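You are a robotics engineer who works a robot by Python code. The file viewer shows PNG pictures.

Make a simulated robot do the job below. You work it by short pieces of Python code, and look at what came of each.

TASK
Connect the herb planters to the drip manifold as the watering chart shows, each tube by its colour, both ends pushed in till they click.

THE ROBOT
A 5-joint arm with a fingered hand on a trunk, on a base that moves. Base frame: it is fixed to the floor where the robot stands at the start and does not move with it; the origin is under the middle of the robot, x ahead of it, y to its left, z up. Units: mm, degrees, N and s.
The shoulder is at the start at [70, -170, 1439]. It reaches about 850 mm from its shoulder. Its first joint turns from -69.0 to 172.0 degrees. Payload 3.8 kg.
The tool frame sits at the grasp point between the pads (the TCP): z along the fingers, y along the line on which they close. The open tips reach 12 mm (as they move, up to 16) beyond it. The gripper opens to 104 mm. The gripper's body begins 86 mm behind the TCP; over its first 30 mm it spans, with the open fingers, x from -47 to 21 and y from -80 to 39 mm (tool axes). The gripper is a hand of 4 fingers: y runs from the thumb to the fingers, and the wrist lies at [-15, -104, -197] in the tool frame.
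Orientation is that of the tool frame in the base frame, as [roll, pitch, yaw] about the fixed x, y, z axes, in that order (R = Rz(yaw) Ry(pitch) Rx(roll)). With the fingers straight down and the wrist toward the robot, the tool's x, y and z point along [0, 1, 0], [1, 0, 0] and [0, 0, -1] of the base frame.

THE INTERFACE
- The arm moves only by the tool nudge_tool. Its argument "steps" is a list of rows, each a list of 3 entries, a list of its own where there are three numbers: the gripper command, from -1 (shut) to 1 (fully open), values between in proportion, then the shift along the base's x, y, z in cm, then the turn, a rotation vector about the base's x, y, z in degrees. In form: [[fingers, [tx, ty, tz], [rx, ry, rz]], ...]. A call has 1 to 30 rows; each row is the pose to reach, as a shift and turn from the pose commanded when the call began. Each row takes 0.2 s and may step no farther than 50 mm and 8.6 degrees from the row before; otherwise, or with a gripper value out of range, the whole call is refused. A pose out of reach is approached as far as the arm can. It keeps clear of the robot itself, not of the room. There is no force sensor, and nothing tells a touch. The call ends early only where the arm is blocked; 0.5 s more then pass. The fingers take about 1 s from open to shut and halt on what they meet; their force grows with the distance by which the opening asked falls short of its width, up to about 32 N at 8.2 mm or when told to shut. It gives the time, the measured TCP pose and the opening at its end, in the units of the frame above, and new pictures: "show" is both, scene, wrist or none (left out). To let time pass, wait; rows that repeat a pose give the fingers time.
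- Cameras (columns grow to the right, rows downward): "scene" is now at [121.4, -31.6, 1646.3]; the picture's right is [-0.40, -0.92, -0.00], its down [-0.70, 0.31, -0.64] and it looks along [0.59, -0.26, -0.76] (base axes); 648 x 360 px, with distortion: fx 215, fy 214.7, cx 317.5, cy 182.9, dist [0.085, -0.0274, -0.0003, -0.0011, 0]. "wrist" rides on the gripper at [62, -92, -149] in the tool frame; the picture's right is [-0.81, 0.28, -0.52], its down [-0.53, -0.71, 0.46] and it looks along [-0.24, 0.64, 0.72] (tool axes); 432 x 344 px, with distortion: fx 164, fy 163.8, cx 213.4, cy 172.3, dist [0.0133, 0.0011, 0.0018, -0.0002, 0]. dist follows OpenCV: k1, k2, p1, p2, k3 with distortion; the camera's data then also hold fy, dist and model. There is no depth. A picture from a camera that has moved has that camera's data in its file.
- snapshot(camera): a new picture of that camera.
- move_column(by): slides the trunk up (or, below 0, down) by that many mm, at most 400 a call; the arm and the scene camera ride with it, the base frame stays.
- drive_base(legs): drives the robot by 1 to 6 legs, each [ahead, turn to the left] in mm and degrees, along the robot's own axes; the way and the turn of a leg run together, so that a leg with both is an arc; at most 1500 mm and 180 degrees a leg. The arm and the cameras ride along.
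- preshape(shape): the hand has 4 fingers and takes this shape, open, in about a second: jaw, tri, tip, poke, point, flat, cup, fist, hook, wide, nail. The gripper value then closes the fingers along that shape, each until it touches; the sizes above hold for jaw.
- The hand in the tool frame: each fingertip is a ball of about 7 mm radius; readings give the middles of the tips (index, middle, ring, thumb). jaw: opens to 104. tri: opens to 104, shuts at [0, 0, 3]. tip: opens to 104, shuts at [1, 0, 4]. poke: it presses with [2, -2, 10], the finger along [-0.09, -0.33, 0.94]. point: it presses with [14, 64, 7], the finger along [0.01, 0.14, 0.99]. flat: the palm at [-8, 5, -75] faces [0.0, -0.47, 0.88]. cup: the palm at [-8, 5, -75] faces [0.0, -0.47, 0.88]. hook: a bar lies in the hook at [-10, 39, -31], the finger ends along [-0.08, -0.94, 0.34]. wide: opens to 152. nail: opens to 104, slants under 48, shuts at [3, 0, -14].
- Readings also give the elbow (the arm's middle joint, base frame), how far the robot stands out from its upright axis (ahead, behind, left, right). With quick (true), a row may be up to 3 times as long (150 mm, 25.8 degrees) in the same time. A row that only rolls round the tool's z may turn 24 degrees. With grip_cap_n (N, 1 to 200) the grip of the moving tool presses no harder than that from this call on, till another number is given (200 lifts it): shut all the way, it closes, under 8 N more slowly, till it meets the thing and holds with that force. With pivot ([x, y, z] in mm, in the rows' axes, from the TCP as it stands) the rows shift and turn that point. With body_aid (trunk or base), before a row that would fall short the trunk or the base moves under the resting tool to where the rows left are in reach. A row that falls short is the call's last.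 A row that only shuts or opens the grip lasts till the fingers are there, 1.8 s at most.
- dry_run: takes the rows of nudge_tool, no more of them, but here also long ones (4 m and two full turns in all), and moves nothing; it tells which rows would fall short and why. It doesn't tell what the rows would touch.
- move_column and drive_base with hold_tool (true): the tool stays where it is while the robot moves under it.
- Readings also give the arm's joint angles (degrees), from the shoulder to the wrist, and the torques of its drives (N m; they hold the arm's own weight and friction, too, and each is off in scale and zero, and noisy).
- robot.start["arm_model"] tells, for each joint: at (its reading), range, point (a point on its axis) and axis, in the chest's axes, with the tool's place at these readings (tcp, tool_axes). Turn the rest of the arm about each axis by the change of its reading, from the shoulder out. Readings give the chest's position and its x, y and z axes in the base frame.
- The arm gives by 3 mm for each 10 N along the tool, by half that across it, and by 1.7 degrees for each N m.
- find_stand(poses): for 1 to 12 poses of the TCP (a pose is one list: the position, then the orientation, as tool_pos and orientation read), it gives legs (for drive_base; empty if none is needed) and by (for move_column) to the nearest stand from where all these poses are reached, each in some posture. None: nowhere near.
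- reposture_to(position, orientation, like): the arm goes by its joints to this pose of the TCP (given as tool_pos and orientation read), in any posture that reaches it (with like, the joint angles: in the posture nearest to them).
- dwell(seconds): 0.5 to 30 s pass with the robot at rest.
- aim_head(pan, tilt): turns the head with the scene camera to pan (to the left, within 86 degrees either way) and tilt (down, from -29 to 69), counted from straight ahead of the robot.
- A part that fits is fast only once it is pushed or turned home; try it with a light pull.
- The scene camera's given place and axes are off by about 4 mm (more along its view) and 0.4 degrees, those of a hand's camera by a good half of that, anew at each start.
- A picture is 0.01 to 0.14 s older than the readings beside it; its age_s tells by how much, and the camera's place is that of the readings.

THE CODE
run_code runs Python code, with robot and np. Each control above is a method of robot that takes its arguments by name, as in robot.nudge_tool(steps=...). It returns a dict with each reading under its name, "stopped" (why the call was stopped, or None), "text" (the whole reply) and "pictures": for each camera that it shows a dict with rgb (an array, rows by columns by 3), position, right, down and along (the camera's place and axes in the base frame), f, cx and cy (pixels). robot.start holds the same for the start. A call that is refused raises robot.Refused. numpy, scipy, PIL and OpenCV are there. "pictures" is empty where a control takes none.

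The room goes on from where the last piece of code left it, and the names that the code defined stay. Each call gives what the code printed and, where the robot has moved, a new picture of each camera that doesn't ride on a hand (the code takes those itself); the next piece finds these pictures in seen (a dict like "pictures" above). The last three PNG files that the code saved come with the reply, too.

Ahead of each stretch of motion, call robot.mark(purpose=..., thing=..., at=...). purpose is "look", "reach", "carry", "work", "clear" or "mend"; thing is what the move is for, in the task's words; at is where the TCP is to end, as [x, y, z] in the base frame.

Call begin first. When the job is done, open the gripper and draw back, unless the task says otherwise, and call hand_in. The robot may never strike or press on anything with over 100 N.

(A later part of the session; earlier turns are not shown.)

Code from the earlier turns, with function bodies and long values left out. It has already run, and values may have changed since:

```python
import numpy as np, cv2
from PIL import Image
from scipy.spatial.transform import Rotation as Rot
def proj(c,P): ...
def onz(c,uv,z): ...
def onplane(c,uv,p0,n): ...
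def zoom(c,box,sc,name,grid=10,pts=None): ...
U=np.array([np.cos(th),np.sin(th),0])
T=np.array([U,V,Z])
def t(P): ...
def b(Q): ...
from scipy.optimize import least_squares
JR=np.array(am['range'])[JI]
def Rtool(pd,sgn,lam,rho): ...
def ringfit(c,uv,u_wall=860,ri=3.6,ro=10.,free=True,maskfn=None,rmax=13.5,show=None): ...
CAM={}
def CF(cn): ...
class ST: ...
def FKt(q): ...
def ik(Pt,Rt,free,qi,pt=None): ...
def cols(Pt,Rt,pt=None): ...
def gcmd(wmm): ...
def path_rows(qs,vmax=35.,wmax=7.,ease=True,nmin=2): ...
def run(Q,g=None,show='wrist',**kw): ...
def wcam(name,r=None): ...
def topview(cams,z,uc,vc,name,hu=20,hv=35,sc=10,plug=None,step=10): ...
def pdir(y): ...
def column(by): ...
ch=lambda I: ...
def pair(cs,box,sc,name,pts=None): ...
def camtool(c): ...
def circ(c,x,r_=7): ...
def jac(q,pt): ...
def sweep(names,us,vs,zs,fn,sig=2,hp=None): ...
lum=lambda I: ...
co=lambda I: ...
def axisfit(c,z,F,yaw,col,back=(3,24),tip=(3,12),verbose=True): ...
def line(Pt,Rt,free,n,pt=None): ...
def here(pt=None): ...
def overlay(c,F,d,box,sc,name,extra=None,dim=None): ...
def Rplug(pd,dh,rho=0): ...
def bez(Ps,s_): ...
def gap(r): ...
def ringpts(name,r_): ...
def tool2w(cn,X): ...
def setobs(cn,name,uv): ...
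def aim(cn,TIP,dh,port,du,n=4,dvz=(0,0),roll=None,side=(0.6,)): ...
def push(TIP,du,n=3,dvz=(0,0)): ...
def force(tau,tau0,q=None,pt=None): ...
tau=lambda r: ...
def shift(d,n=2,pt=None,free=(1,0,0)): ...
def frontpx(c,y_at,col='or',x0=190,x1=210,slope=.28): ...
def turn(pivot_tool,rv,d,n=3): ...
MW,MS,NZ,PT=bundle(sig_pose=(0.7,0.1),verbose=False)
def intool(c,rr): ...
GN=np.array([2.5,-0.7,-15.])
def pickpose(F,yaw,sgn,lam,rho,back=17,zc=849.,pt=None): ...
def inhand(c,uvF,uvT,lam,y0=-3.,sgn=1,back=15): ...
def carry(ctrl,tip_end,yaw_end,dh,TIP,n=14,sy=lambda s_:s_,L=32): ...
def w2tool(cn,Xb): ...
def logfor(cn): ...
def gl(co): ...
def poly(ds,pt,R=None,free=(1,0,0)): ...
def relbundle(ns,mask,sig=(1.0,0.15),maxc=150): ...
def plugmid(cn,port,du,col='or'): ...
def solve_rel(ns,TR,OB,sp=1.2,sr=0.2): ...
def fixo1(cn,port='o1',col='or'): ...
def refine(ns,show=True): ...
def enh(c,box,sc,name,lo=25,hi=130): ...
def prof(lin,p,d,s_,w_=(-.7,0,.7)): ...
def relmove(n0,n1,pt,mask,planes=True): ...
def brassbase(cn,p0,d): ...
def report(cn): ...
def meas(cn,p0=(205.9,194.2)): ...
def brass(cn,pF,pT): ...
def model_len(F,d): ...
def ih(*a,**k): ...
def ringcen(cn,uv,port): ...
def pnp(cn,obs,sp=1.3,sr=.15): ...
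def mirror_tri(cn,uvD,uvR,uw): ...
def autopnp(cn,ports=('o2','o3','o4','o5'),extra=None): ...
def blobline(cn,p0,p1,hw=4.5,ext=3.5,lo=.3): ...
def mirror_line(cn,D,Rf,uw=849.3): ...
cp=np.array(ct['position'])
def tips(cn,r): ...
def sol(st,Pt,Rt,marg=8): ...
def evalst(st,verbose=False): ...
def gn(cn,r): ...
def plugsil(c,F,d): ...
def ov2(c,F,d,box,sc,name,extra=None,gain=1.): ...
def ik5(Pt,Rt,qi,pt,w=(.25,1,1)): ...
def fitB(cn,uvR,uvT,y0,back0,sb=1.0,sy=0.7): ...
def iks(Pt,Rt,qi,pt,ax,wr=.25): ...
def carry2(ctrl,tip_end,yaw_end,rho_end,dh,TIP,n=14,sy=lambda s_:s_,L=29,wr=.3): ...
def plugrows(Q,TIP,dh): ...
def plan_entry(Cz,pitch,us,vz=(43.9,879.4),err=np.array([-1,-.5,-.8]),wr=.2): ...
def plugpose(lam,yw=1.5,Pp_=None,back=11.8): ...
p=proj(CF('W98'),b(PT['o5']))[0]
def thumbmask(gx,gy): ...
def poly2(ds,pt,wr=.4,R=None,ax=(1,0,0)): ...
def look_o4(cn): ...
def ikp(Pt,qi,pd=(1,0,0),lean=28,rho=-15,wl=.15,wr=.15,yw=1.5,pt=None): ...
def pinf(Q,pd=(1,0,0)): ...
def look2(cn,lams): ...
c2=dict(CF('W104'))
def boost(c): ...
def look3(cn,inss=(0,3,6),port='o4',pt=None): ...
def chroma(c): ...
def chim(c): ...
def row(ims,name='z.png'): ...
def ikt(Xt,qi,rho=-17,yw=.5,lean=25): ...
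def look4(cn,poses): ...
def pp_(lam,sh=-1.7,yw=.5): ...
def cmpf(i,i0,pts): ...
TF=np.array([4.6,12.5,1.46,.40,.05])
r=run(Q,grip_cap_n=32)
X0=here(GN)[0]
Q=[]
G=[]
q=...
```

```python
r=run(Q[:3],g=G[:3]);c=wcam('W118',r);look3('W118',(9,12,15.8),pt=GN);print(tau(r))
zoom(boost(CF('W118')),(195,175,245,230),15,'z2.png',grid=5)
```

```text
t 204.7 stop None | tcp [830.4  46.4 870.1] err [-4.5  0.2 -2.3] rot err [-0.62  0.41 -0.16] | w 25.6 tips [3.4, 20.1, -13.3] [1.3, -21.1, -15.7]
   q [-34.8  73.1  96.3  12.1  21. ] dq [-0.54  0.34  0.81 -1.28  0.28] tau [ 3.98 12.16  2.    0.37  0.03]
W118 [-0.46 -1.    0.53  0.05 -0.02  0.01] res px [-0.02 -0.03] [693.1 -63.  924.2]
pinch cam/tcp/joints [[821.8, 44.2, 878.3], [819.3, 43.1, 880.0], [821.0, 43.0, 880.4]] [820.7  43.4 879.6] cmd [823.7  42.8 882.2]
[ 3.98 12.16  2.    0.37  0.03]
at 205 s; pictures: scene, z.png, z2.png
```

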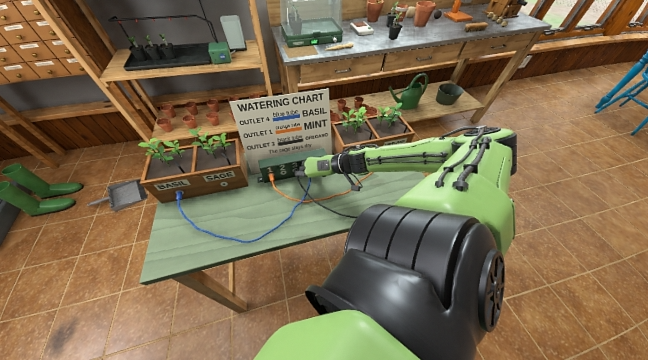

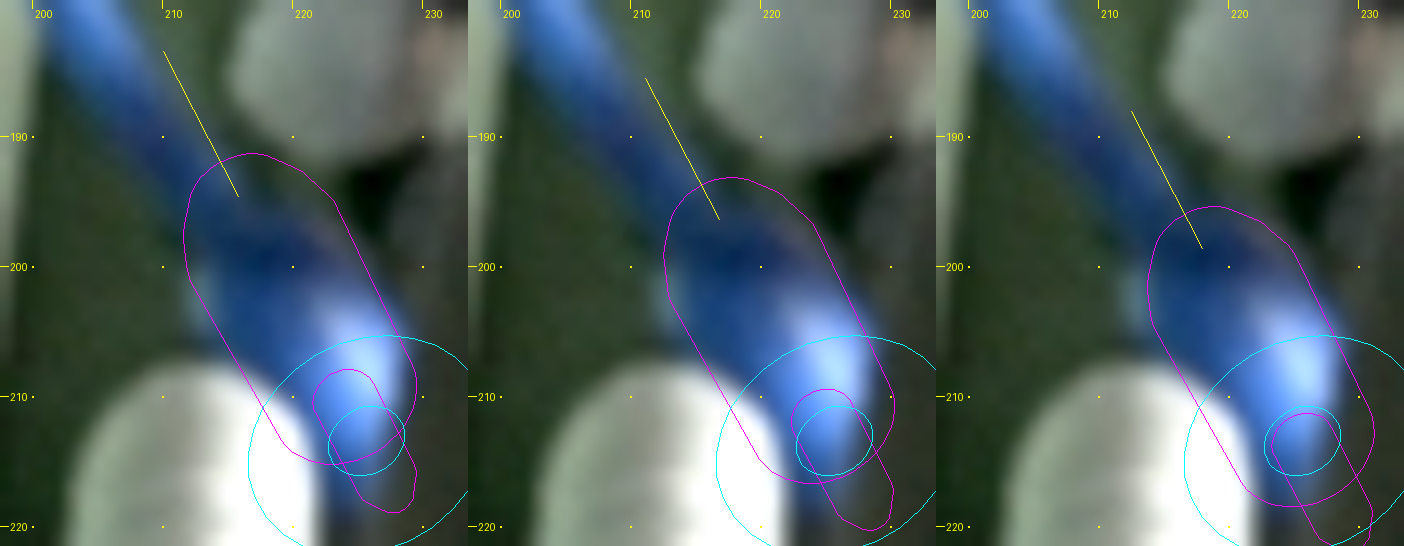

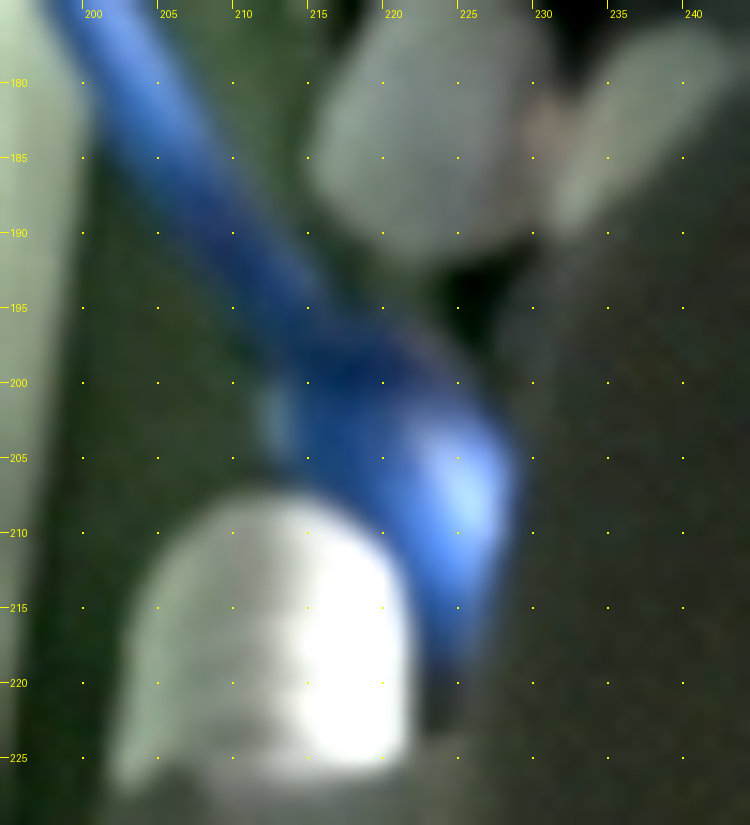

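```python
pd=pdir(-108);Cn=np.array([832,-378,848.])
for lam,rho in ((0,0),(-3,-5),(0,-8),(5,-10),(-5,0),(10,-12)):
    Rp=Rtool(pd,-1,lam,rho);cs=cols(Cn-ST.off,Rp,GN)
    out=[]
    for z_,q_ in cs:
        sC=ST.C.copy();ST.C=np.array([sC[0],sC[1],z_]);q2,e,ro=ik(Cn-ST.off,Rp,pd,q_,GN);ST.C=sC;out.append((z_,q2.round(0).tolist(),round(e,2),round(ro,1)))
    print(lam,rho,out)
print(JR)
```

```text
0 0 [(np.float64(1265.3), [-62.0, 83.0, 50.0, 10.0, 130.0], np.float64(0.0), np.float64(0.1))]
-3 -5 [(np.float64(1280.8), [-51.0, 75.0, 48.0, 9.0, 120.0], np.float64(0.0), np.float64(0.0))]
0 -8 [(np.float64(1295.2), [-47.0, 72.0, 49.0, 3.0, 113.0], np.float64(0.0), np.float64(0.0))]
5 -10 [(np.float64(1304.2), [-45.0, 71.0, 52.0, -5.0, 108.0], np.float64(0.0), np.float64(0.0))]
-5 0 [(np.float64(1261.0), [-58.0, 80.0, 46.0, 17.0, 129.0], np.float64(0.0), np.float64(0.0))]
10 -12 [(np.float64(1316.9), [-40.0, 67.0, 53.0, -12.0, 100.0], np.float64(0.0), np.float64(0.0))]
[[ -66.  170.]
 [ -23.  147.]
 [   2.  144.]
 [-115.  115.]
 [-172.  172.]]
at 205 s; pictures: none, as the robot has not moved
```

```python
Rp=Rtool(pd,-1,-5,-6);z_,q_=cols(Cn-ST.off,Rp,GN)[0];print(z_,q_)
Cs=ST.C.copy();ST.C=np.array([Cs[0],Cs[1],z_+115])
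qh,e,ro=ik(Cn-ST.off+[-10,0,115],Rp,pd,q_,GN)
HB=np.array([[x,y,z] for x in(-47,24) for y in(-80,39) for z in(-86,-130)]+[[4,58,-40],[-37,41,-40],[2,15,-5],[2,-15,-5],[62,-92,-149],[-15,-104,-197]])
def hinfo(Q):
    for q in Q:
        P,R=FKt(q);W_=P+HB@R.T;i=W_[:,0].argmax();j=W_[:,2].argmin();print((P+R@GN).round(0),'front',W_[i].round(0),'low',W_[j].round(0),'cam',(P+R@cp).round(0),'q',q.round(0))
Q=path_rows([qh],vmax=42,wmax=7.6);hinfo(Q);print(ST.C);Ch=ST.C[2];ST.C=Cs.copy()
```

```text
1284.4 [-47.8  73.1  45.7  11.5 117.5]
[ 825.   34. 1011.] front [ 843.   63. 1064.] low [ 831.   22. 1000.] cam [ 695.  -70. 1058.] q [-35.  73.  94.  13.  23.]
[ 828.   16. 1001.] front [ 852.   43. 1052.] low [833.   4. 989.] cam [ 694.  -79. 1056.] q [-35.  73.  92.  13.  28.]
[831.  -9. 988.] front [ 862.   14. 1038.] low [834. -21. 976.] cam [ 694.  -91. 1054.] q [-37.  73.  89.  13.  34.]
[834. -35. 977.] front [ 870.  -15. 1024.] low [834. -47. 964.] cam [ 694. -104. 1052.] q [-38.  73.  86.  13.  40.]
[836. -61. 967.] front [ 877.  -46. 1011.] low [833. -73. 954.] cam [ 695. -117. 1052.] q [-39.  73.  83.  13.  47.]
[837. -88. 958.] front [ 882.  -79. 1000.] low [832. -99. 946.] cam [ 697. -130. 1052.] q [-40.  73.  80.  13.  53.]
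[ 837. -115.  951.] front [ 886. -112.  990.] low [ 831. -126.  939.] cam [ 699. -143. 1053.] q [-41.  74.  77.  13.  60.]
[ 838. -143.  946.] front [ 888. -146.  982.] low [ 829. -153.  934.] cam [ 703. -157. 1054.] q [-42.  74.  73.  13.  66.]
[ 837. -171.  942.] front [ 889. -181.  976.] low [ 827. -180.  930.] cam [ 707. -172. 1056.] q [-43.  74.  70.  13.  73.]
[ 836. -200.  939.] front [ 888. -217.  971.] low [ 825. -207.  928.] cam [ 711. -187. 1059.] q [-45.  74.  67.  13.  79.]
[ 835. -229.  939.] front [ 887. -208.  969.] low [ 823. -234.  928.] cam [ 716. -204. 1063.] q [-46.  74.  64.  13.  86.]
[ 834. -258.  940.] front [ 889. -245.  969.] low [ 820. -261.  929.] cam [ 722. -221. 1068.] q [-47.  74.  61.  13.  93.]
[ 832. -287.  943.] front [ 888. -282.  972.] low [ 818. -289.  932.] cam [ 727. -240. 1074.] q [-48.  74.  57.  13. 100.]
[ 829. -317.  948.] front [ 887. -319.  976.] low [ 816. -316.  938.] cam [ 733. -259. 1080.] q [-49.  74.  54.  13. 106.]
[ 827. -347.  955.] front [ 883. -357.  983.] low [ 813. -344.  945.] cam [ 738. -279. 1089.] q [-50.  75.  51.  13. 113.]
[ 825. -369.  962.] front [ 880. -385.  990.] low [ 812. -365.  951.] cam [ 742. -295. 1096.] q [-51.  75.  48.  13. 119.]
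[ 824. -379.  965.] front [ 878. -398.  994.] low [ 811. -375.  954.] cam [ 744. -303. 1099.] q [-52.  75.  47.  13. 121.]
[ 245.2   48.2 1399.4]
at 205 s; pictures: none, as the robot has not moved
```

```python
def viaq(q,dX,pt=None):
    pt=GN if pt is None else pt;P,R=FKt(q);X=P+R@pt+np.array(dX,float)
    def f(x):
        P2,R2=FKt(x);return np.r_[(P2+R2@pt-X)*5,np.degrees(Rot.from_matrix(R2@R.T).as_rotvec()),(x-q)*.3]
    return least_squares(f,q).x
ST.C=np.array([Cs[0],Cs[1],Ch])
v1=viaq(ST.q*.67+qh*.33,[-45,0,15]);v2=viaq(ST.q*.3+qh*.7,[-40,0,20])
Q=path_rows([v1,v2,qh],vmax=42,wmax=7.6);hinfo(Q);ST.C=Cs.copy()
assert max((lambda P,R:(P+HB@R.T)[:,0].max())(*FKt(q)) for q in Q[3:-4])<875
robot.mark(purpose='clear',thing='blue tube right plug',at=b([831,46,1004]).round().tolist())
r=column(Ch-Cs[2])
robot.mark(purpose='reach',thing='orange tube free plug',at=b([824,-379,950]).round().tolist())
r=run(Q,g=gcmd(24));c=wcam('W119',r);Image.fromarray(c['rgb']).resize((1296,1032),Image.BICUBIC).save('z.png')
```

```text
[ 820.   36. 1012.] front [ 838.   64. 1065.] low [ 826.   24. 1000.] cam [ 693.  -73. 1060.] q [-35.  74.  94.  16.  23.]
[ 812.   20. 1004.] front [ 836.   48. 1056.] low [817.   9. 992.] cam [ 690.  -89. 1062.] q [-38.  75.  91.  20.  29.]
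[804.  -2. 996.] front [ 834.   24. 1045.] low [807. -13. 983.] cam [ 687. -109. 1067.] q [-40.  77.  87.  26.  36.]
[797. -25. 989.] front [ 8.340e+02 -1.000e+00  1.034e+03] low [798. -36. 976.] cam [ 685. -128. 1072.] q [-43.  78.  84.  30.  44.]
[794. -50. 983.] front [ 837.  -29. 1023.] low [792. -61. 969.] cam [ 684. -145. 1078.] q [-45.  79.  80.  33.  51.]
[792. -76. 976.] front [ 843.  -73. 1057.] low [789. -87. 963.] cam [ 684. -160. 1083.] q [-47.  80.  77.  34.  57.]
[ 792. -102.  969.] front [ 849. -105. 1045.] low [ 787. -113.  957.] cam [ 685. -174. 1085.] q [-48.  80.  74.  35.  64.]
[ 792. -130.  963.] front [ 854. -138. 1035.] low [ 784. -140.  951.] cam [ 686. -188. 1088.] q [-50.  80.  70.  35.  70.]
[ 791. -158.  959.] front [ 857. -178. 1071.] low [ 782. -168.  947.] cam [ 688. -203. 1091.] q [-51.  80.  67.  35.  76.]
[ 791. -186.  956.] front [ 860. -212. 1065.] low [ 780. -195.  946.] cam [ 691. -217. 1094.] q [-53.  80.  64.  35.  82.]
[ 791. -213.  956.] front [ 862. -247. 1061.] low [ 803. -204.  945.] cam [ 694. -231. 1099.] q [-54.  79.  61.  35.  88.]
[ 792. -238.  957.] front [ 862. -281. 1060.] low [ 805. -230.  947.] cam [ 700. -244. 1104.] q [-55.  79.  57.  35.  94.]
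[ 796. -259.  961.] front [ 863. -311. 1061.] low [ 810. -252.  950.] cam [ 708. -255. 1110.] q [-55.  79.  55.  34. 101.]
[ 803. -281.  962.] front [ 862. -273.  983.] low [ 817. -277.  951.] cam [ 715. -264. 1111.] q [-55.  78.  52.  31. 106.]
[ 809. -305.  962.] front [ 869. -304.  984.] low [ 824. -303.  951.] cam [ 723. -274. 1109.] q [-54.  78.  51.  28. 110.]
[ 815. -330.  962.] front [ 874. -335.  986.] low [ 830. -330.  952.] cam [ 729. -283. 1106.] q [-54.  77.  49.  23. 114.]
[ 820. -354.  963.] front [ 877. -365.  989.] low [ 806. -351.  953.] cam [ 736. -293. 1103.] q [-53.  76.  48.  18. 117.]
[ 823. -371.  965.] front [ 878. -388.  992.] low [ 809. -367.  954.] cam [ 741. -300. 1100.] q [-52.  75.  47.  14. 120.]
[ 824. -379.  965.] front [ 878. -398.  994.] low [ 811. -375.  954.] cam [ 744. -303. 1099.] q [-52.  75.  47.  13. 121.]
t 206.8 stop None | tcp [ 832.7   45.2 1002.6] err [-2.2 -1.1 -3.7] rot err [-0.62  0.41 -0.46] | w 25.6 tips [3.4, 20.1, -13.3] [1.3, -21.1, -15.7]
   q [-34.8  72.9  96.2  12.2  20.9] dq [-0.54  0.14  0.71 -1.18  0.18] tau [ 4.21 12.52  2.07  0.32  0.09]
   chest [244.8, 46.9, 1400.0] [ 245.2   48.2 1399.4]
t 211.1 stop None | tcp [ 820.5 -381.8  947.6] err [-4.4 -1.  -2.6] rot err [0.44 0.36 0.06] | w 24.4 tips [2.5, 19.6, -14.6] [1.9, -20.2, -15.1]
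   q [-51.9  74.3  47.   12.9 121. ] dq [-0.11 -0.4   0.09  0.25 -0.04] tau [-0.21 12.01 -2.13 -0.28 -0.04]
at 211 s; pictures: scene, z.png
```

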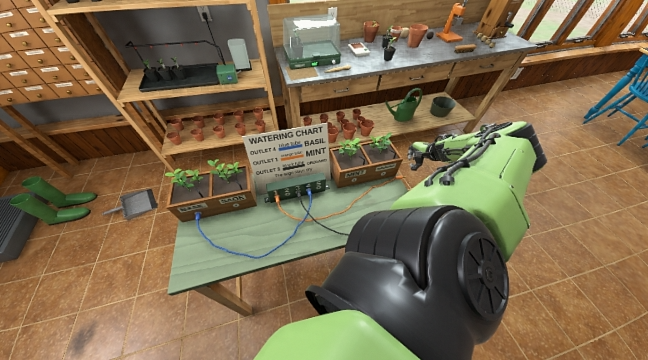

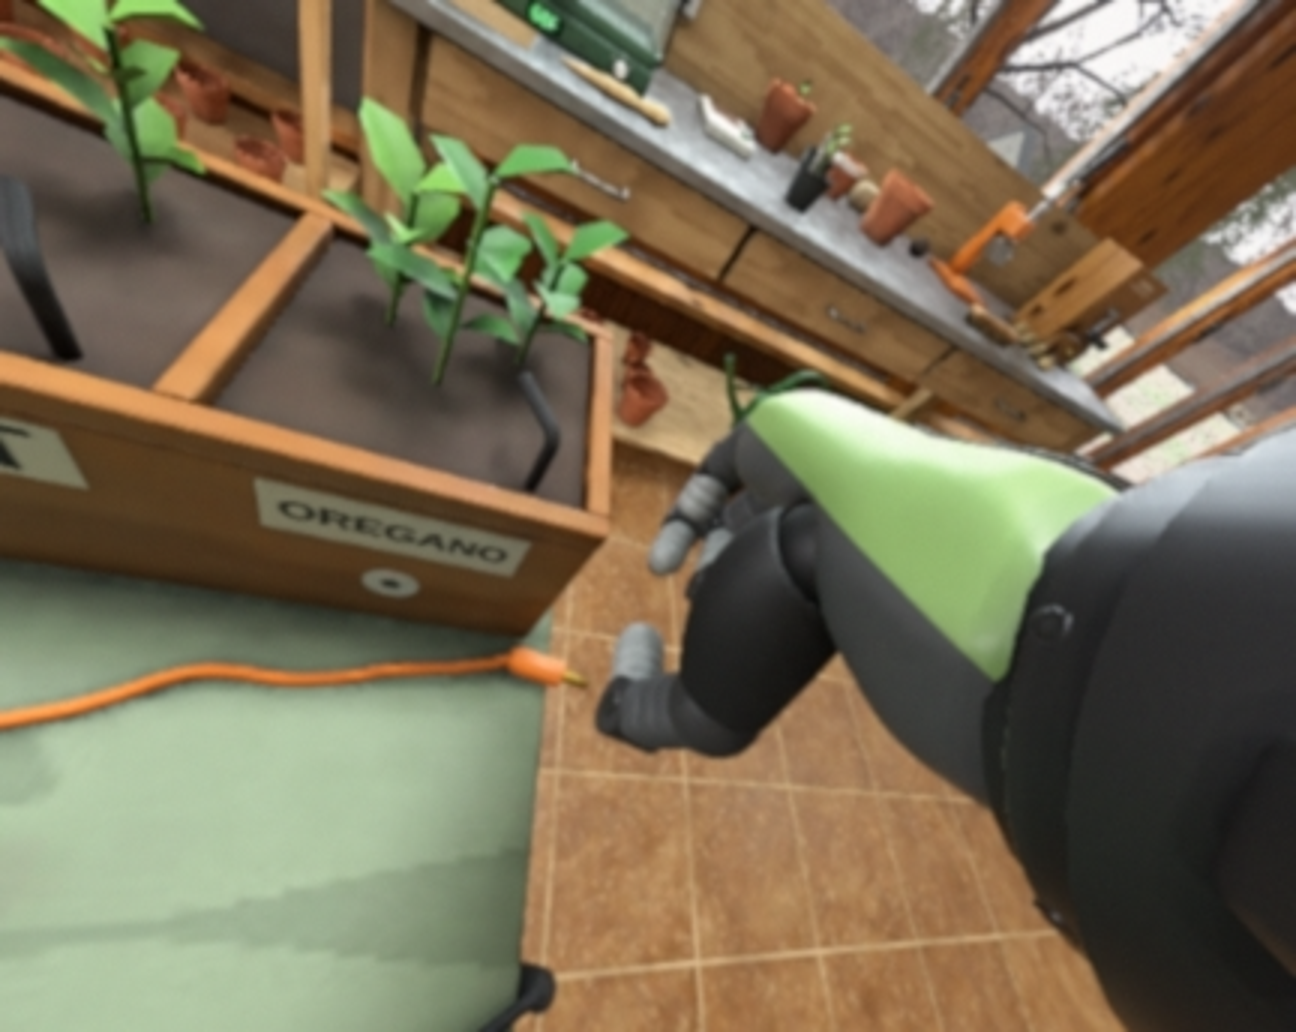

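```python
cn='W119';NZ.pop(cn,None)
p=proj(CF(cn),b(PT['oreg']))[0];print(p)
o=ringfit(CF(cn),np.array([129.7,193.8]),u_wall=849.,rmax=13.2,free=False,ri=3.6,ro=10.9);print(o)
pnp(cn,{'oreg':o[0]})
zoom(CF(cn),(150,160,215,245),12,'z.png',grid=5)
zoom(CF(cn),(140,300,205,344),14,'z2.png',grid=5)
topview([CF(cn)],846.5,828,-375,'z3.png',hu=35,hv=45,sc=10)
```

```text
[129.49378562 193.77703678]
(array([129.76056362, 193.98955781]), array([ 849.        , -295.7616368 ,  878.83822717]), array([0.71567154]), np.float64(4.200124685630902))
W119 [-0.23 -0.22 -0.09  0.01 -0.01  0.01] res px [-0.01 -0.01] [ 741.  -303.8 1097.1]
at 211 s; pictures: z.png, z2.png, z3.png
```

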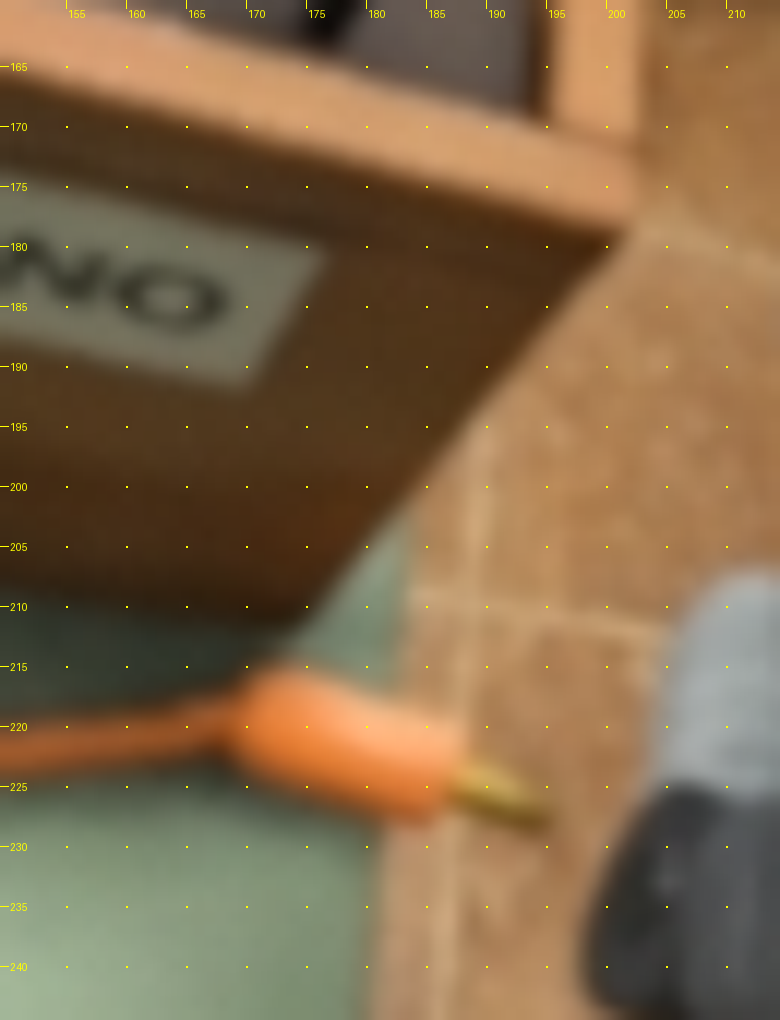

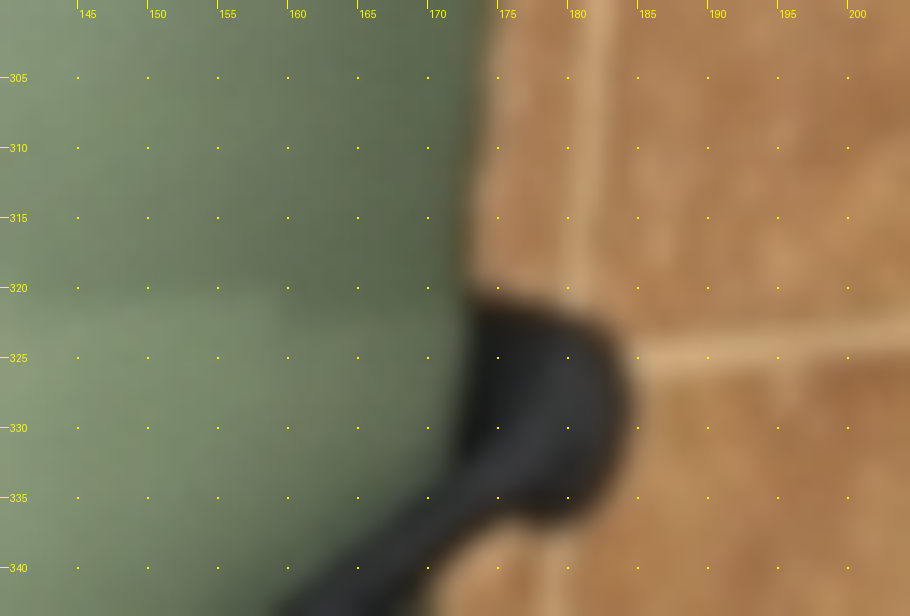

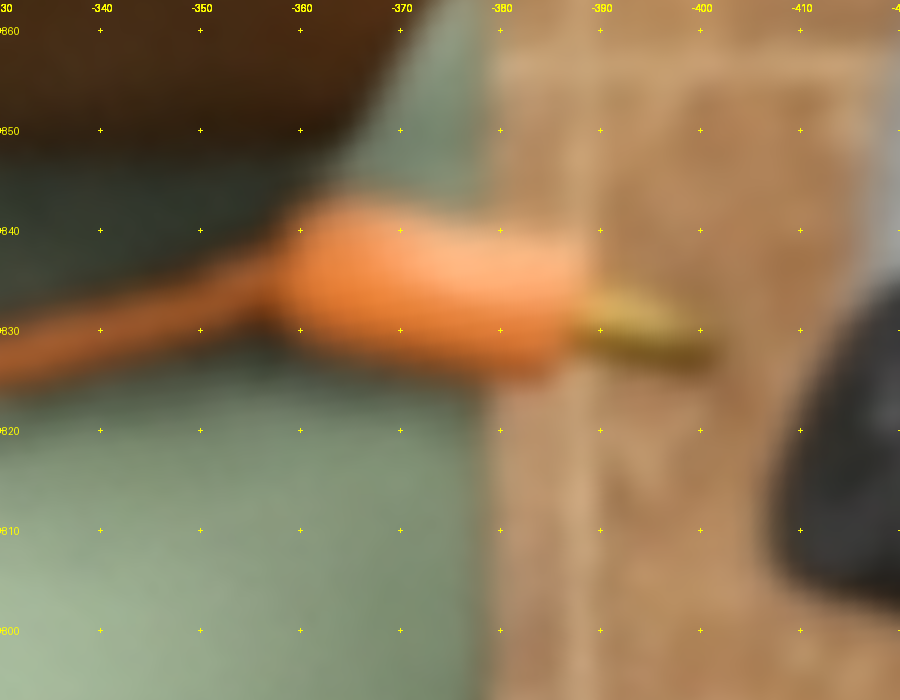

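```python
c=CF('W119')
for uv,z in (((202.6,179),955),((202.6,179),950),((174.3,212),840),((183.3,203),840),((173,319),840)): print(uv,t(onz(c,np.array(uv),z)).round(1))
print('rim on u=847',t(onplane(c,np.array([202.6,178.5]),b([847,0,0]),U)).round(1))
FO=np.array([831.3,-386.,846.5]);yo=-99.5
def boxd(X,lo,hi): return np.linalg.norm(np.maximum(np.maximum(np.array(lo)-X,X-np.array(hi)),0),axis=-1)-np.clip(np.minimum(X-np.array(lo),np.array(hi)-X).min(-1),0,None)
def planterd(X): return np.minimum(boxd(X,[851,-365.6,800],[1000,-92,955]),boxd(X,[847,-370,943],[1004,-88,956]))
def seg(a,b_,n=8): return np.linspace(a,b_,n)
IDXo=np.vstack([seg([2.5,17,-14],[4,40,-28]),seg([4,40,-28],[5,53,-42]),seg([5,53,-42],[6,30,-86])])
PALM=np.vstack([seg([21,-80,z],[21,39,z],30) for z in np.arange(-86,-150,-6)])
for yw_ in (-103,-108):
  for lam,rho in ((-5,-4),(-8,-4),(-12,-4),(-12,0),(-8,-7),(-15,-2)):
    Rp=Rtool(pdir(yw_),-1,lam,rho);G_=FO-12.5*pdir(yo)+[0,0,2];P=G_-Rp@GN
    cs=cols(G_-ST.off,Rp,GN)
    print(yw_,lam,rho,'index',(planterd(P+IDXo@Rp.T).min()-9).round(1),'palm',planterd(P+PALM@Rp.T).min().round(1),[(z_,q_.round(0).tolist()) for z_,q_ in cs])
```

```text
(202.6, 179) [ 846.1 -365.7  955. ]
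(202.6, 179) [ 849.8 -367.9  950. ]
(174.3, 212) [ 851.2 -366.   840. ]
(183.3, 203) [ 870.1 -379.8  840. ]
(173, 319) [ 719.6 -380.7  840. ]
rim on u=847 [ 847.  -365.8  954.8]
-103 -5 -4 index 3.0 palm -2.5 [(np.float64(1272.4), [-50.0, 75.0, 44.0, 18.0, 117.0])]
-103 -8 -4 index 2.9 palm 1.5 [(np.float64(1267.5), [-48.0, 75.0, 41.0, 22.0, 117.0])]
-103 -12 -4 index 2.9 palm 7.5 [(np.float64(1258.7), [-46.0, 74.0, 38.0, 28.0, 118.0])]
-103 -12 0 index 2.9 palm 8.1 [(np.float64(1242.6), [-52.0, 78.0, 38.0, 31.0, 125.0])]
-103 -8 -7 index 2.9 palm 1.8 [(np.float64(1280.5), [-43.0, 71.0, 40.0, 21.0, 111.0])]
-103 -15 -2 index 2.8 palm 12.3 [(np.float64(1242.3), [-48.0, 75.0, 35.0, 34.0, 122.0])]
-108 -5 -4 index 4.5 palm -1.3 [(np.float64(1277.6), [-52.0, 76.0, 47.0, 12.0, 122.0])]
-108 -8 -4 index 4.4 palm 2.7 [(np.float64(1275.4), [-50.0, 75.0, 45.0, 16.0, 122.0])]
-108 -12 -4 index 4.4 palm 8.5 [(np.float64(1270.4), [-47.0, 73.0, 41.0, 22.0, 122.0])]
-108 -12 0 index 4.4 palm 8.9 [(np.float64(1254.0), [-53.0, 78.0, 41.0, 25.0, 129.0])]
-108 -8 -7 index 4.4 palm 2.4 [(np.float64(1289.1), [-44.0, 71.0, 43.0, 15.0, 115.0])]
-108 -15 -2 index 4.3 palm 13.3 [(np.float64(1256.6), [-48.0, 75.0, 38.0, 28.0, 126.0])]
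at 211 s; pictures: none, as the robot has not moved
```

```python
def planterd(X): return np.minimum(boxd(X,[851,-365.8,800],[1000,-92,955]),boxd(X,[847,-366,943],[1004,-88,956]))
ST.off=gn('W119',ST.r)-here(GN)[0];print(ST.off)
Rp=Rtool(pdir(-105),-1,-9,-2);GO=FO-12.5*pdir(yo)+[0,0,1.5];print(GO)
z_,q_=cols(GO-ST.off+[-1,-3,0],Rp,GN)[0];h=ST.C[2]-z_;print(z_,h)
qh,e,ro=ik(GO-ST.off+[-1,-3,h],Rp,pdir(-105),q_,GN);print(qh.round(1),e,ro)
Q=path_rows([qh],vmax=25,wmax=5);hinfo(Q)
robot.mark(purpose='reach',thing='orange tube free plug',at=b(GO-Rp@GN).round().tolist())
r=run(Q,g=gcmd(21));c=wcam('W120',r);gn('W120',r)
P,R=FKt(ST.q);P=P+ST.off
print('clear',[(dz,round(planterd(P-[0,0,dz]+IDXo@R.T).min()-9,1),round(planterd(P-[0,0,dz]+PALM@R.T).min(),1)) for dz in np.linspace(0,h,8).round()])
zoom(CF('W120'),(130,130,260,260),7,'z.png')
```

```text
GN tcp/cam/joints [[819.5, -380.3, 962.7], [820.3, -379.5, 962.4], [819.5, -379.1, 962.0]] mean [ 819.7 -379.6  962.4] cmd [ 823.8 -379.2  965.3]
[-4.05388847 -0.44246046 -2.89897293]
[ 833.36309507 -373.67142998  848.        ]
1258.7 140.70000000000005
[-51.4  76.7  41.6  23.  122.9] 3.99999996644328e-06 0.05042781310651076
[ 826. -379.  969.] front [ 880. -397.  998.] low [ 813. -374.  959.] cam [ 745. -305. 1104.] q [-52.  75.  46.  14. 121.]
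[ 831. -378.  978.] front [ 885. -396. 1006.] low [ 818. -373.  968.] cam [ 748. -309. 1115.] q [-52.  76.  44.  18. 122.]
[ 835. -377.  987.] front [ 890. -394. 1015.] low [ 822. -372.  977.] cam [ 751. -313. 1125.] q [-51.  76.  42.  21. 123.]
[ 836. -376.  992.] front [ 892. -394. 1019.] low [ 823. -372.  981.] cam [ 752. -314. 1130.] q [-51.  77.  42.  23. 123.]
t 212.6 stop None | tcp [ 835.1 -375.6  973.7] err [-2.5  1.1 -2.7] rot err [0.12 0.45 0.15] | w 21.6 tips [3.7, 18.1, -13.4] [1.7, -18.2, -14.7]
   q [-51.5  76.4  42.   22.8 122.7] dq [-0.14 -0.31  0.45 -0.18 -0.16] tau [-2.000e-02  1.202e+01 -2.510e+00 -2.400e-01 -1.000e-02]
GN tcp/cam/joints [[834.0, -375.2, 988.9], [833.1, -375.0, 987.0], [833.0, -375.0, 987.8]] mean [ 833.4 -375.1  987.9] cmd [ 836.4 -376.2  991.6]
clear [(np.float64(0.0), np.float64(26.7), np.float64(106.3)), (np.float64(20.0), np.float64(10.5), np.float64(86.4)), (np.float64(40.0), np.float64(6.1), np.float64(66.5)), (np.float64(60.0), np.float64(6.4), np.float64(46.7)), (np.float64(80.0), np.float64(6.4), np.float64(27.1)), (np.float64(101.0), np.float64(6.4), np.float64(8.7)), (np.float64(121.0), np.float64(6.4), np.float64(7.2)), (np.float64(141.0), np.float64(6.4), np.float64(8.3))]
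at 213 s; pictures: scene, z.png
```

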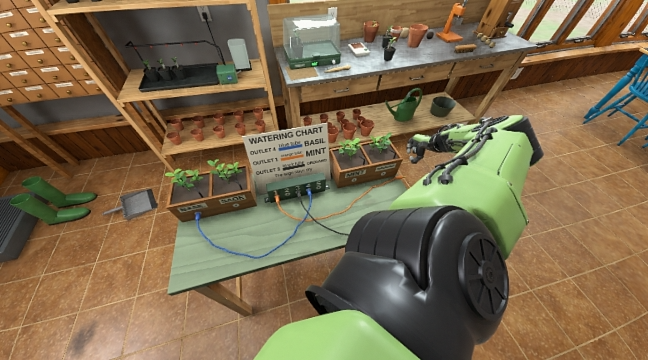

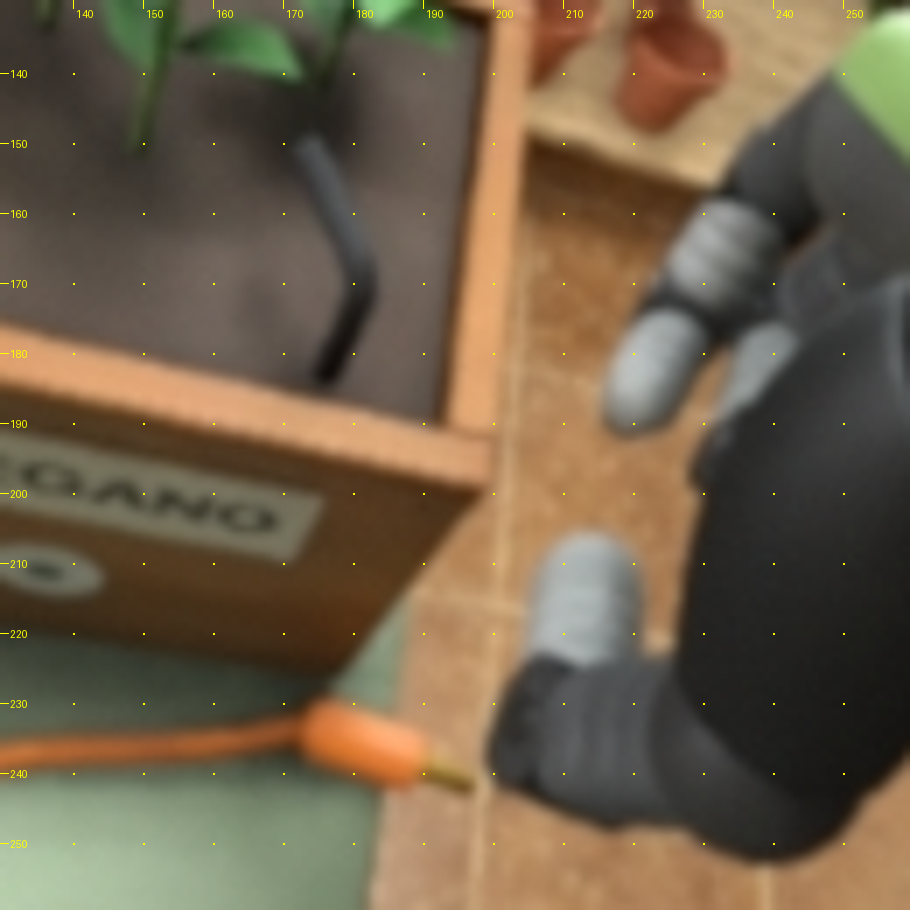

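```python
TF=tau(r);r=column(-115);c=wcam('W121');cn='W121'
p=proj(CF(cn),b(PT['oreg']))[0];o=ringfit(CF(cn),p,u_wall=849.,rmax=13.2,free=False,ri=3.6,ro=10.9);print(p,o)
pnp(cn,{'oreg':o[0]});gn(cn,r)
topview([CF(cn)],846.5,828,-375,'z3.png',hu=35,hv=45,sc=10,plug=(FO[0],FO[1],yo))
Image.fromarray(c['rgb']).resize((1296,1032),Image.BICUBIC).save('z.png')
```

```text
t 214.5 stop None | tcp [ 834.1 -375.3  859.1] err [-3.5  1.3 -2.3] rot err [0.17 0.24 0.02] | w 21.6 tips [3.7, 18.1, -13.4] [1.7, -18.2, -14.7]
   q [-51.3  76.2  42.2  22.5 122.5] dq [ 0.06 -0.51  0.65 -0.48 -0.36] tau [ 0.3  12.12 -2.17 -0.3  -0.05]
   chest [244.1, 48.1, 1287.5] [ 245.2   48.2 1284.4]
[141.45321689 162.34303151] (array([142.92288297, 163.81398359]), array([ 849.        , -296.81685763,  877.66834929]), array([-0.86718297]), np.float64(4.460109960935554))
W121 [-0.98 -1.17 -0.48  0.04 -0.04  0.02] res px [-0.03 -0.04] [ 750.5 -312.8 1012. ]
GN tcp/cam/joints [[833.0, -374.9, 874.3], [834.1, -374.1, 872.7], [832.7, -374.3, 871.4]] mean [ 833.3 -374.5  872.8] cmd [ 836.4 -376.2  876.6]
at 215 s; pictures: scene, z3.png, z.png
```

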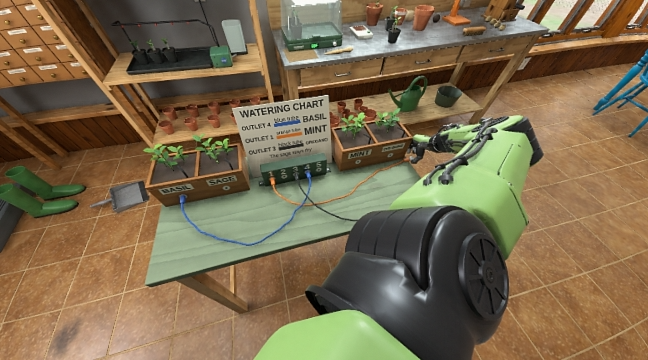

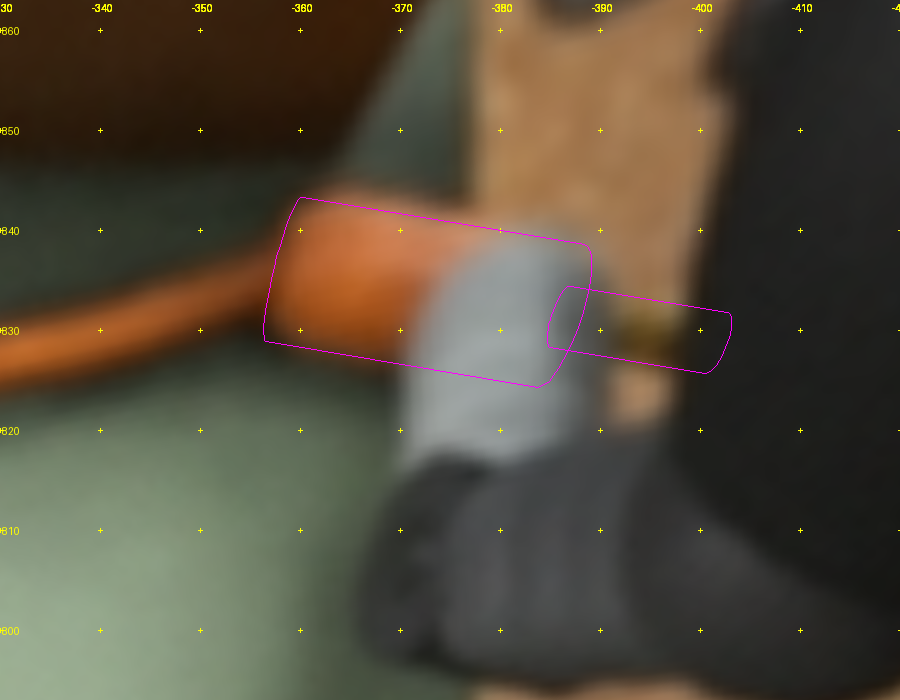

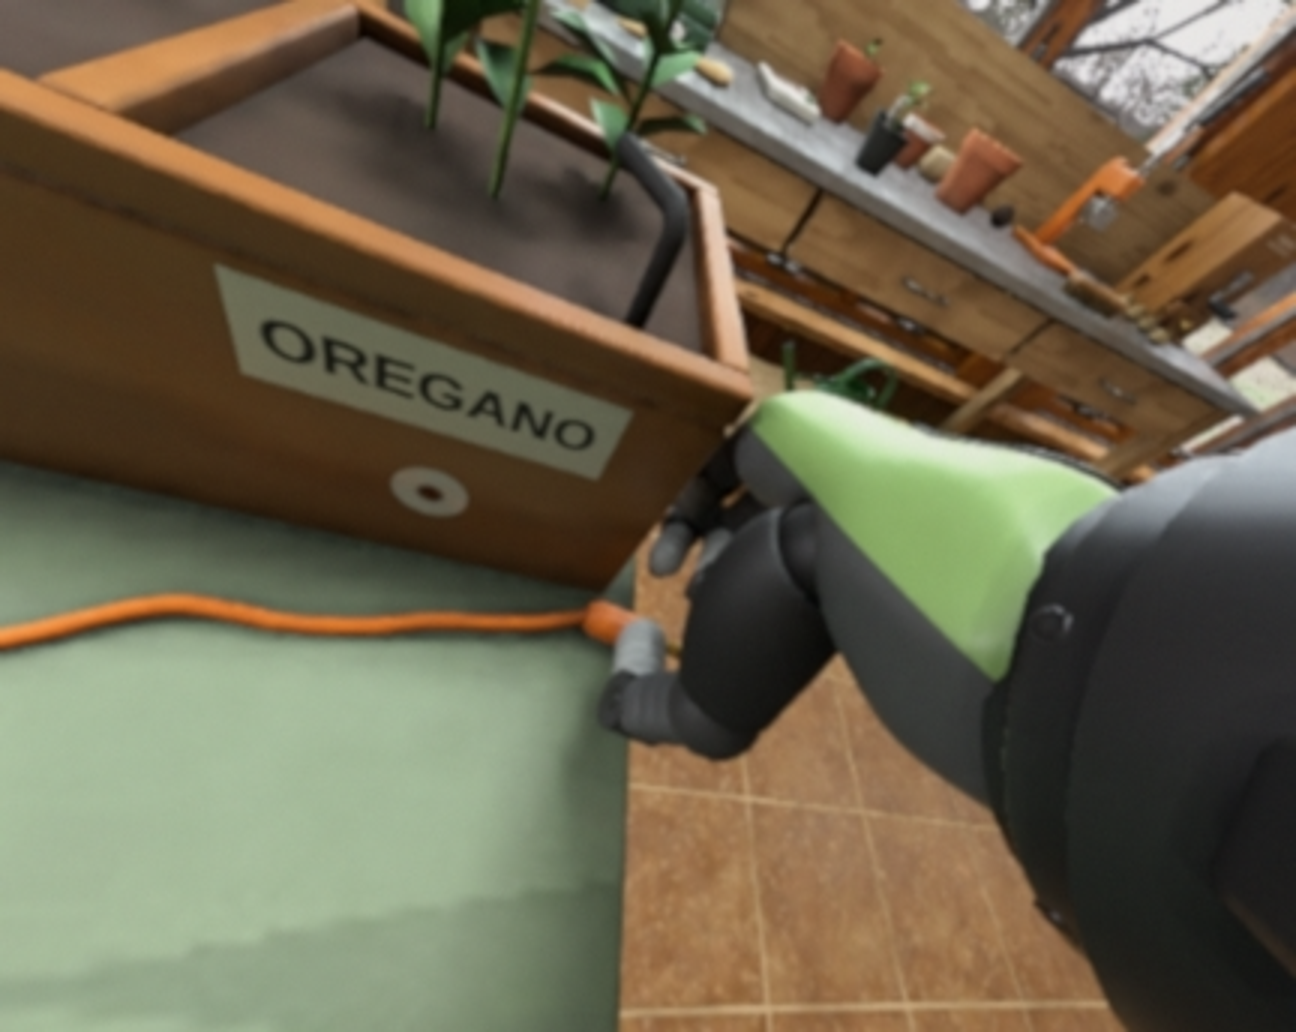

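```python
r=column(-24.5);c=wcam('W122');cn='W122'
p=proj(CF(cn),b(PT['oreg']))[0];o=ringfit(CF(cn),p,u_wall=849.,rmax=13.2,free=False,ri=3.6,ro=10.9)
pnp(cn,{'oreg':o[0]});gn(cn,r);force(tau(r),TF,pt=GN)
zoom(boost(CF(cn)),(185,160,255,240),11,'z.png',grid=5)
```

```text
t 215.5 stop None | tcp [ 834.6 -374.8  835.3] err [-3.   1.8 -1.6] rot err [0.2  0.33 0.13] | w 21.6 tips [3.7, 18.1, -13.4] [1.7, -18.2, -14.7]
   q [-51.5  76.4  42.   22.8 122.7] dq [-0.14 -0.31  0.45 -0.18 -0.16] tau [-0.21 11.89 -2.27 -0.3  -0.04]
   chest [244.1, 47.9, 1262.1] [ 245.2   48.2 1259.9]
W122 [-0.37 -1.23 -0.35  0.04 -0.02  0.01] res px [-0.01 -0.04] [ 749.6 -313.5  989.2]
GN tcp/cam/joints [[833.5, -374.5, 850.5], [833.0, -374.6, 849.6], [833.0, -375.0, 848.3]] mean [ 833.2 -374.7  849.5] cmd [ 836.4 -376.2  852.1]
F on hand [-0.8  0.2  1.7] +- [1.3 0.3 1.7] resid [-0.2   0.16  0.05 -0.   -0.02]
at 216 s; pictures: scene, z.png
```

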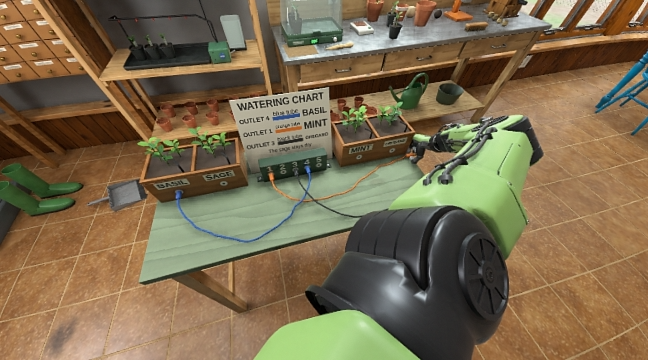

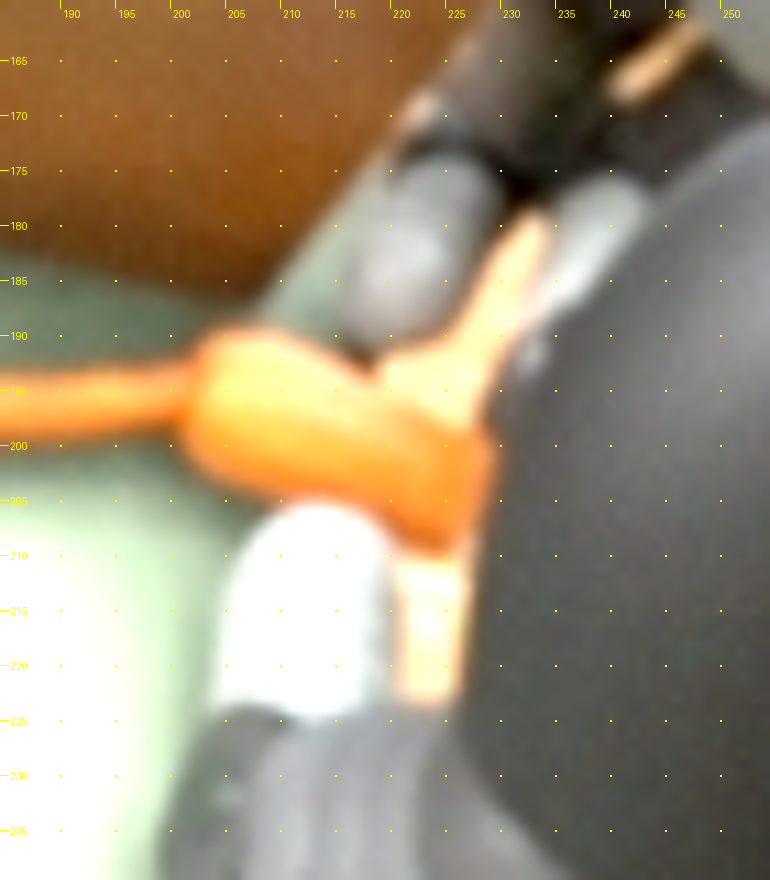

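```python
Q=poly2([(0,.3,-1.8)],GN,wr=.5,ax=pdir(-105))*2
r=run(Q,g=[gcmd(21),-1],grip_cap_n=6);c=wcam('W123',r);cn='W123';print('gap',gap(r))
p=proj(CF(cn),b(PT['oreg']))[0];o=ringfit(CF(cn),p,u_wall=849.,rmax=13.2,free=False,ri=3.6,ro=10.9)
pnp(cn,{'oreg':o[0]});gn(cn,r);force(tau(r),TF,pt=GN)
zoom(CF(cn),(185,160,255,240),11,'z.png',grid=5)
topview([CF(cn)],846.5,828,-375,'z3.png',hu=35,hv=45,sc=10,plug=(FO[0],FO[1],yo))
```

```text
t 217.0 stop None | tcp [ 833.9 -376.4  832.5] err [-3.8  0.  -2.6] rot err [0.35 0.76 0.19] | w 9.8 tips [4.1, 11.2, -14.3] [2.3, -12.3, -16.3]
   q [-51.5  76.4  42.   22.9 122.7] dq [-0.65  0.06  0.32  0.37  0.43] tau [ 0.23 11.8  -2.28 -0.25 -0.06]
gap 23.5
W123 [ 0.61 -0.22  0.22  0.01  0.02  0.01] res px [ 0.02 -0.01] [ 749.8 -313.8  986.6]
GN tcp/cam/joints [[832.8, -376.0, 847.7], [833.0, -374.9, 846.9], [832.9, -374.7, 848.3]] mean [ 832.9 -375.2  847.6] cmd [ 836.4 -375.9  850.3]
F on hand [-0.7  0.   1.7] +- [1.3 0.3 1.7] resid [ 0.22  0.08 -0.04  0.   -0.04]
at 217 s; pictures: scene, z.png, z3.png
```

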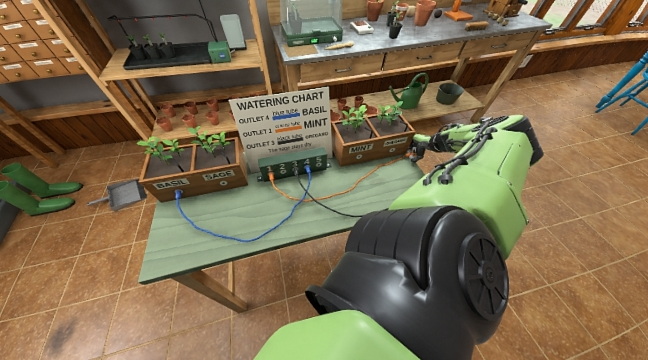

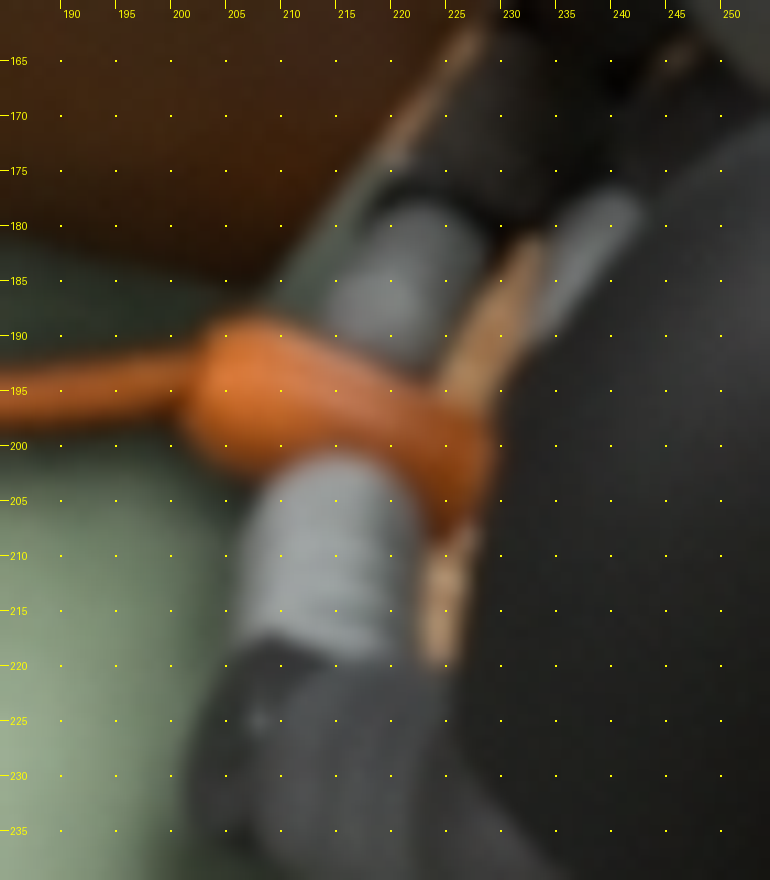

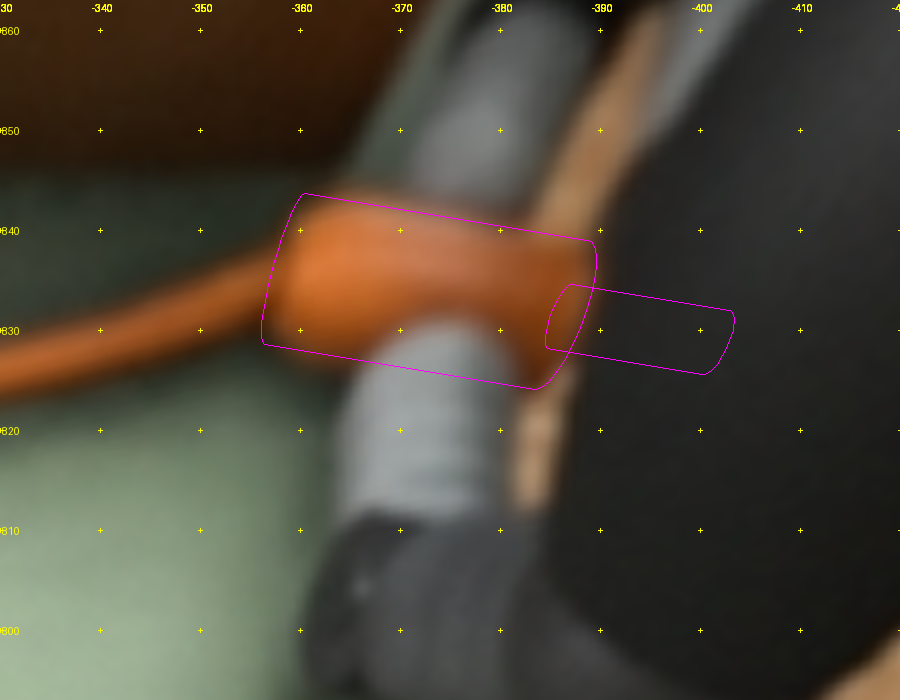

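```python
Fo=w2tool('W123',b(FO));do=w2tool('W123',b(FO+pdir(yo)))-Fo;print(Fo.round(1),do.round(3))
s=robot.snapshot(camera='scene')['pictures']['scene'];CAM['S123']=s
topview([CF('S123')],843,730,-60,'z.png',hu=160,hv=360,sc=2,step=50)
topview([CF('W119')],843,730,-250,'z2.png',hu=160,hv=200,sc=2,step=50)
```

```text
[ -8.6   0.5 -16.3] [-0.983  0.095 -0.156]
at 217 s; pictures: z.png, z2.png
```

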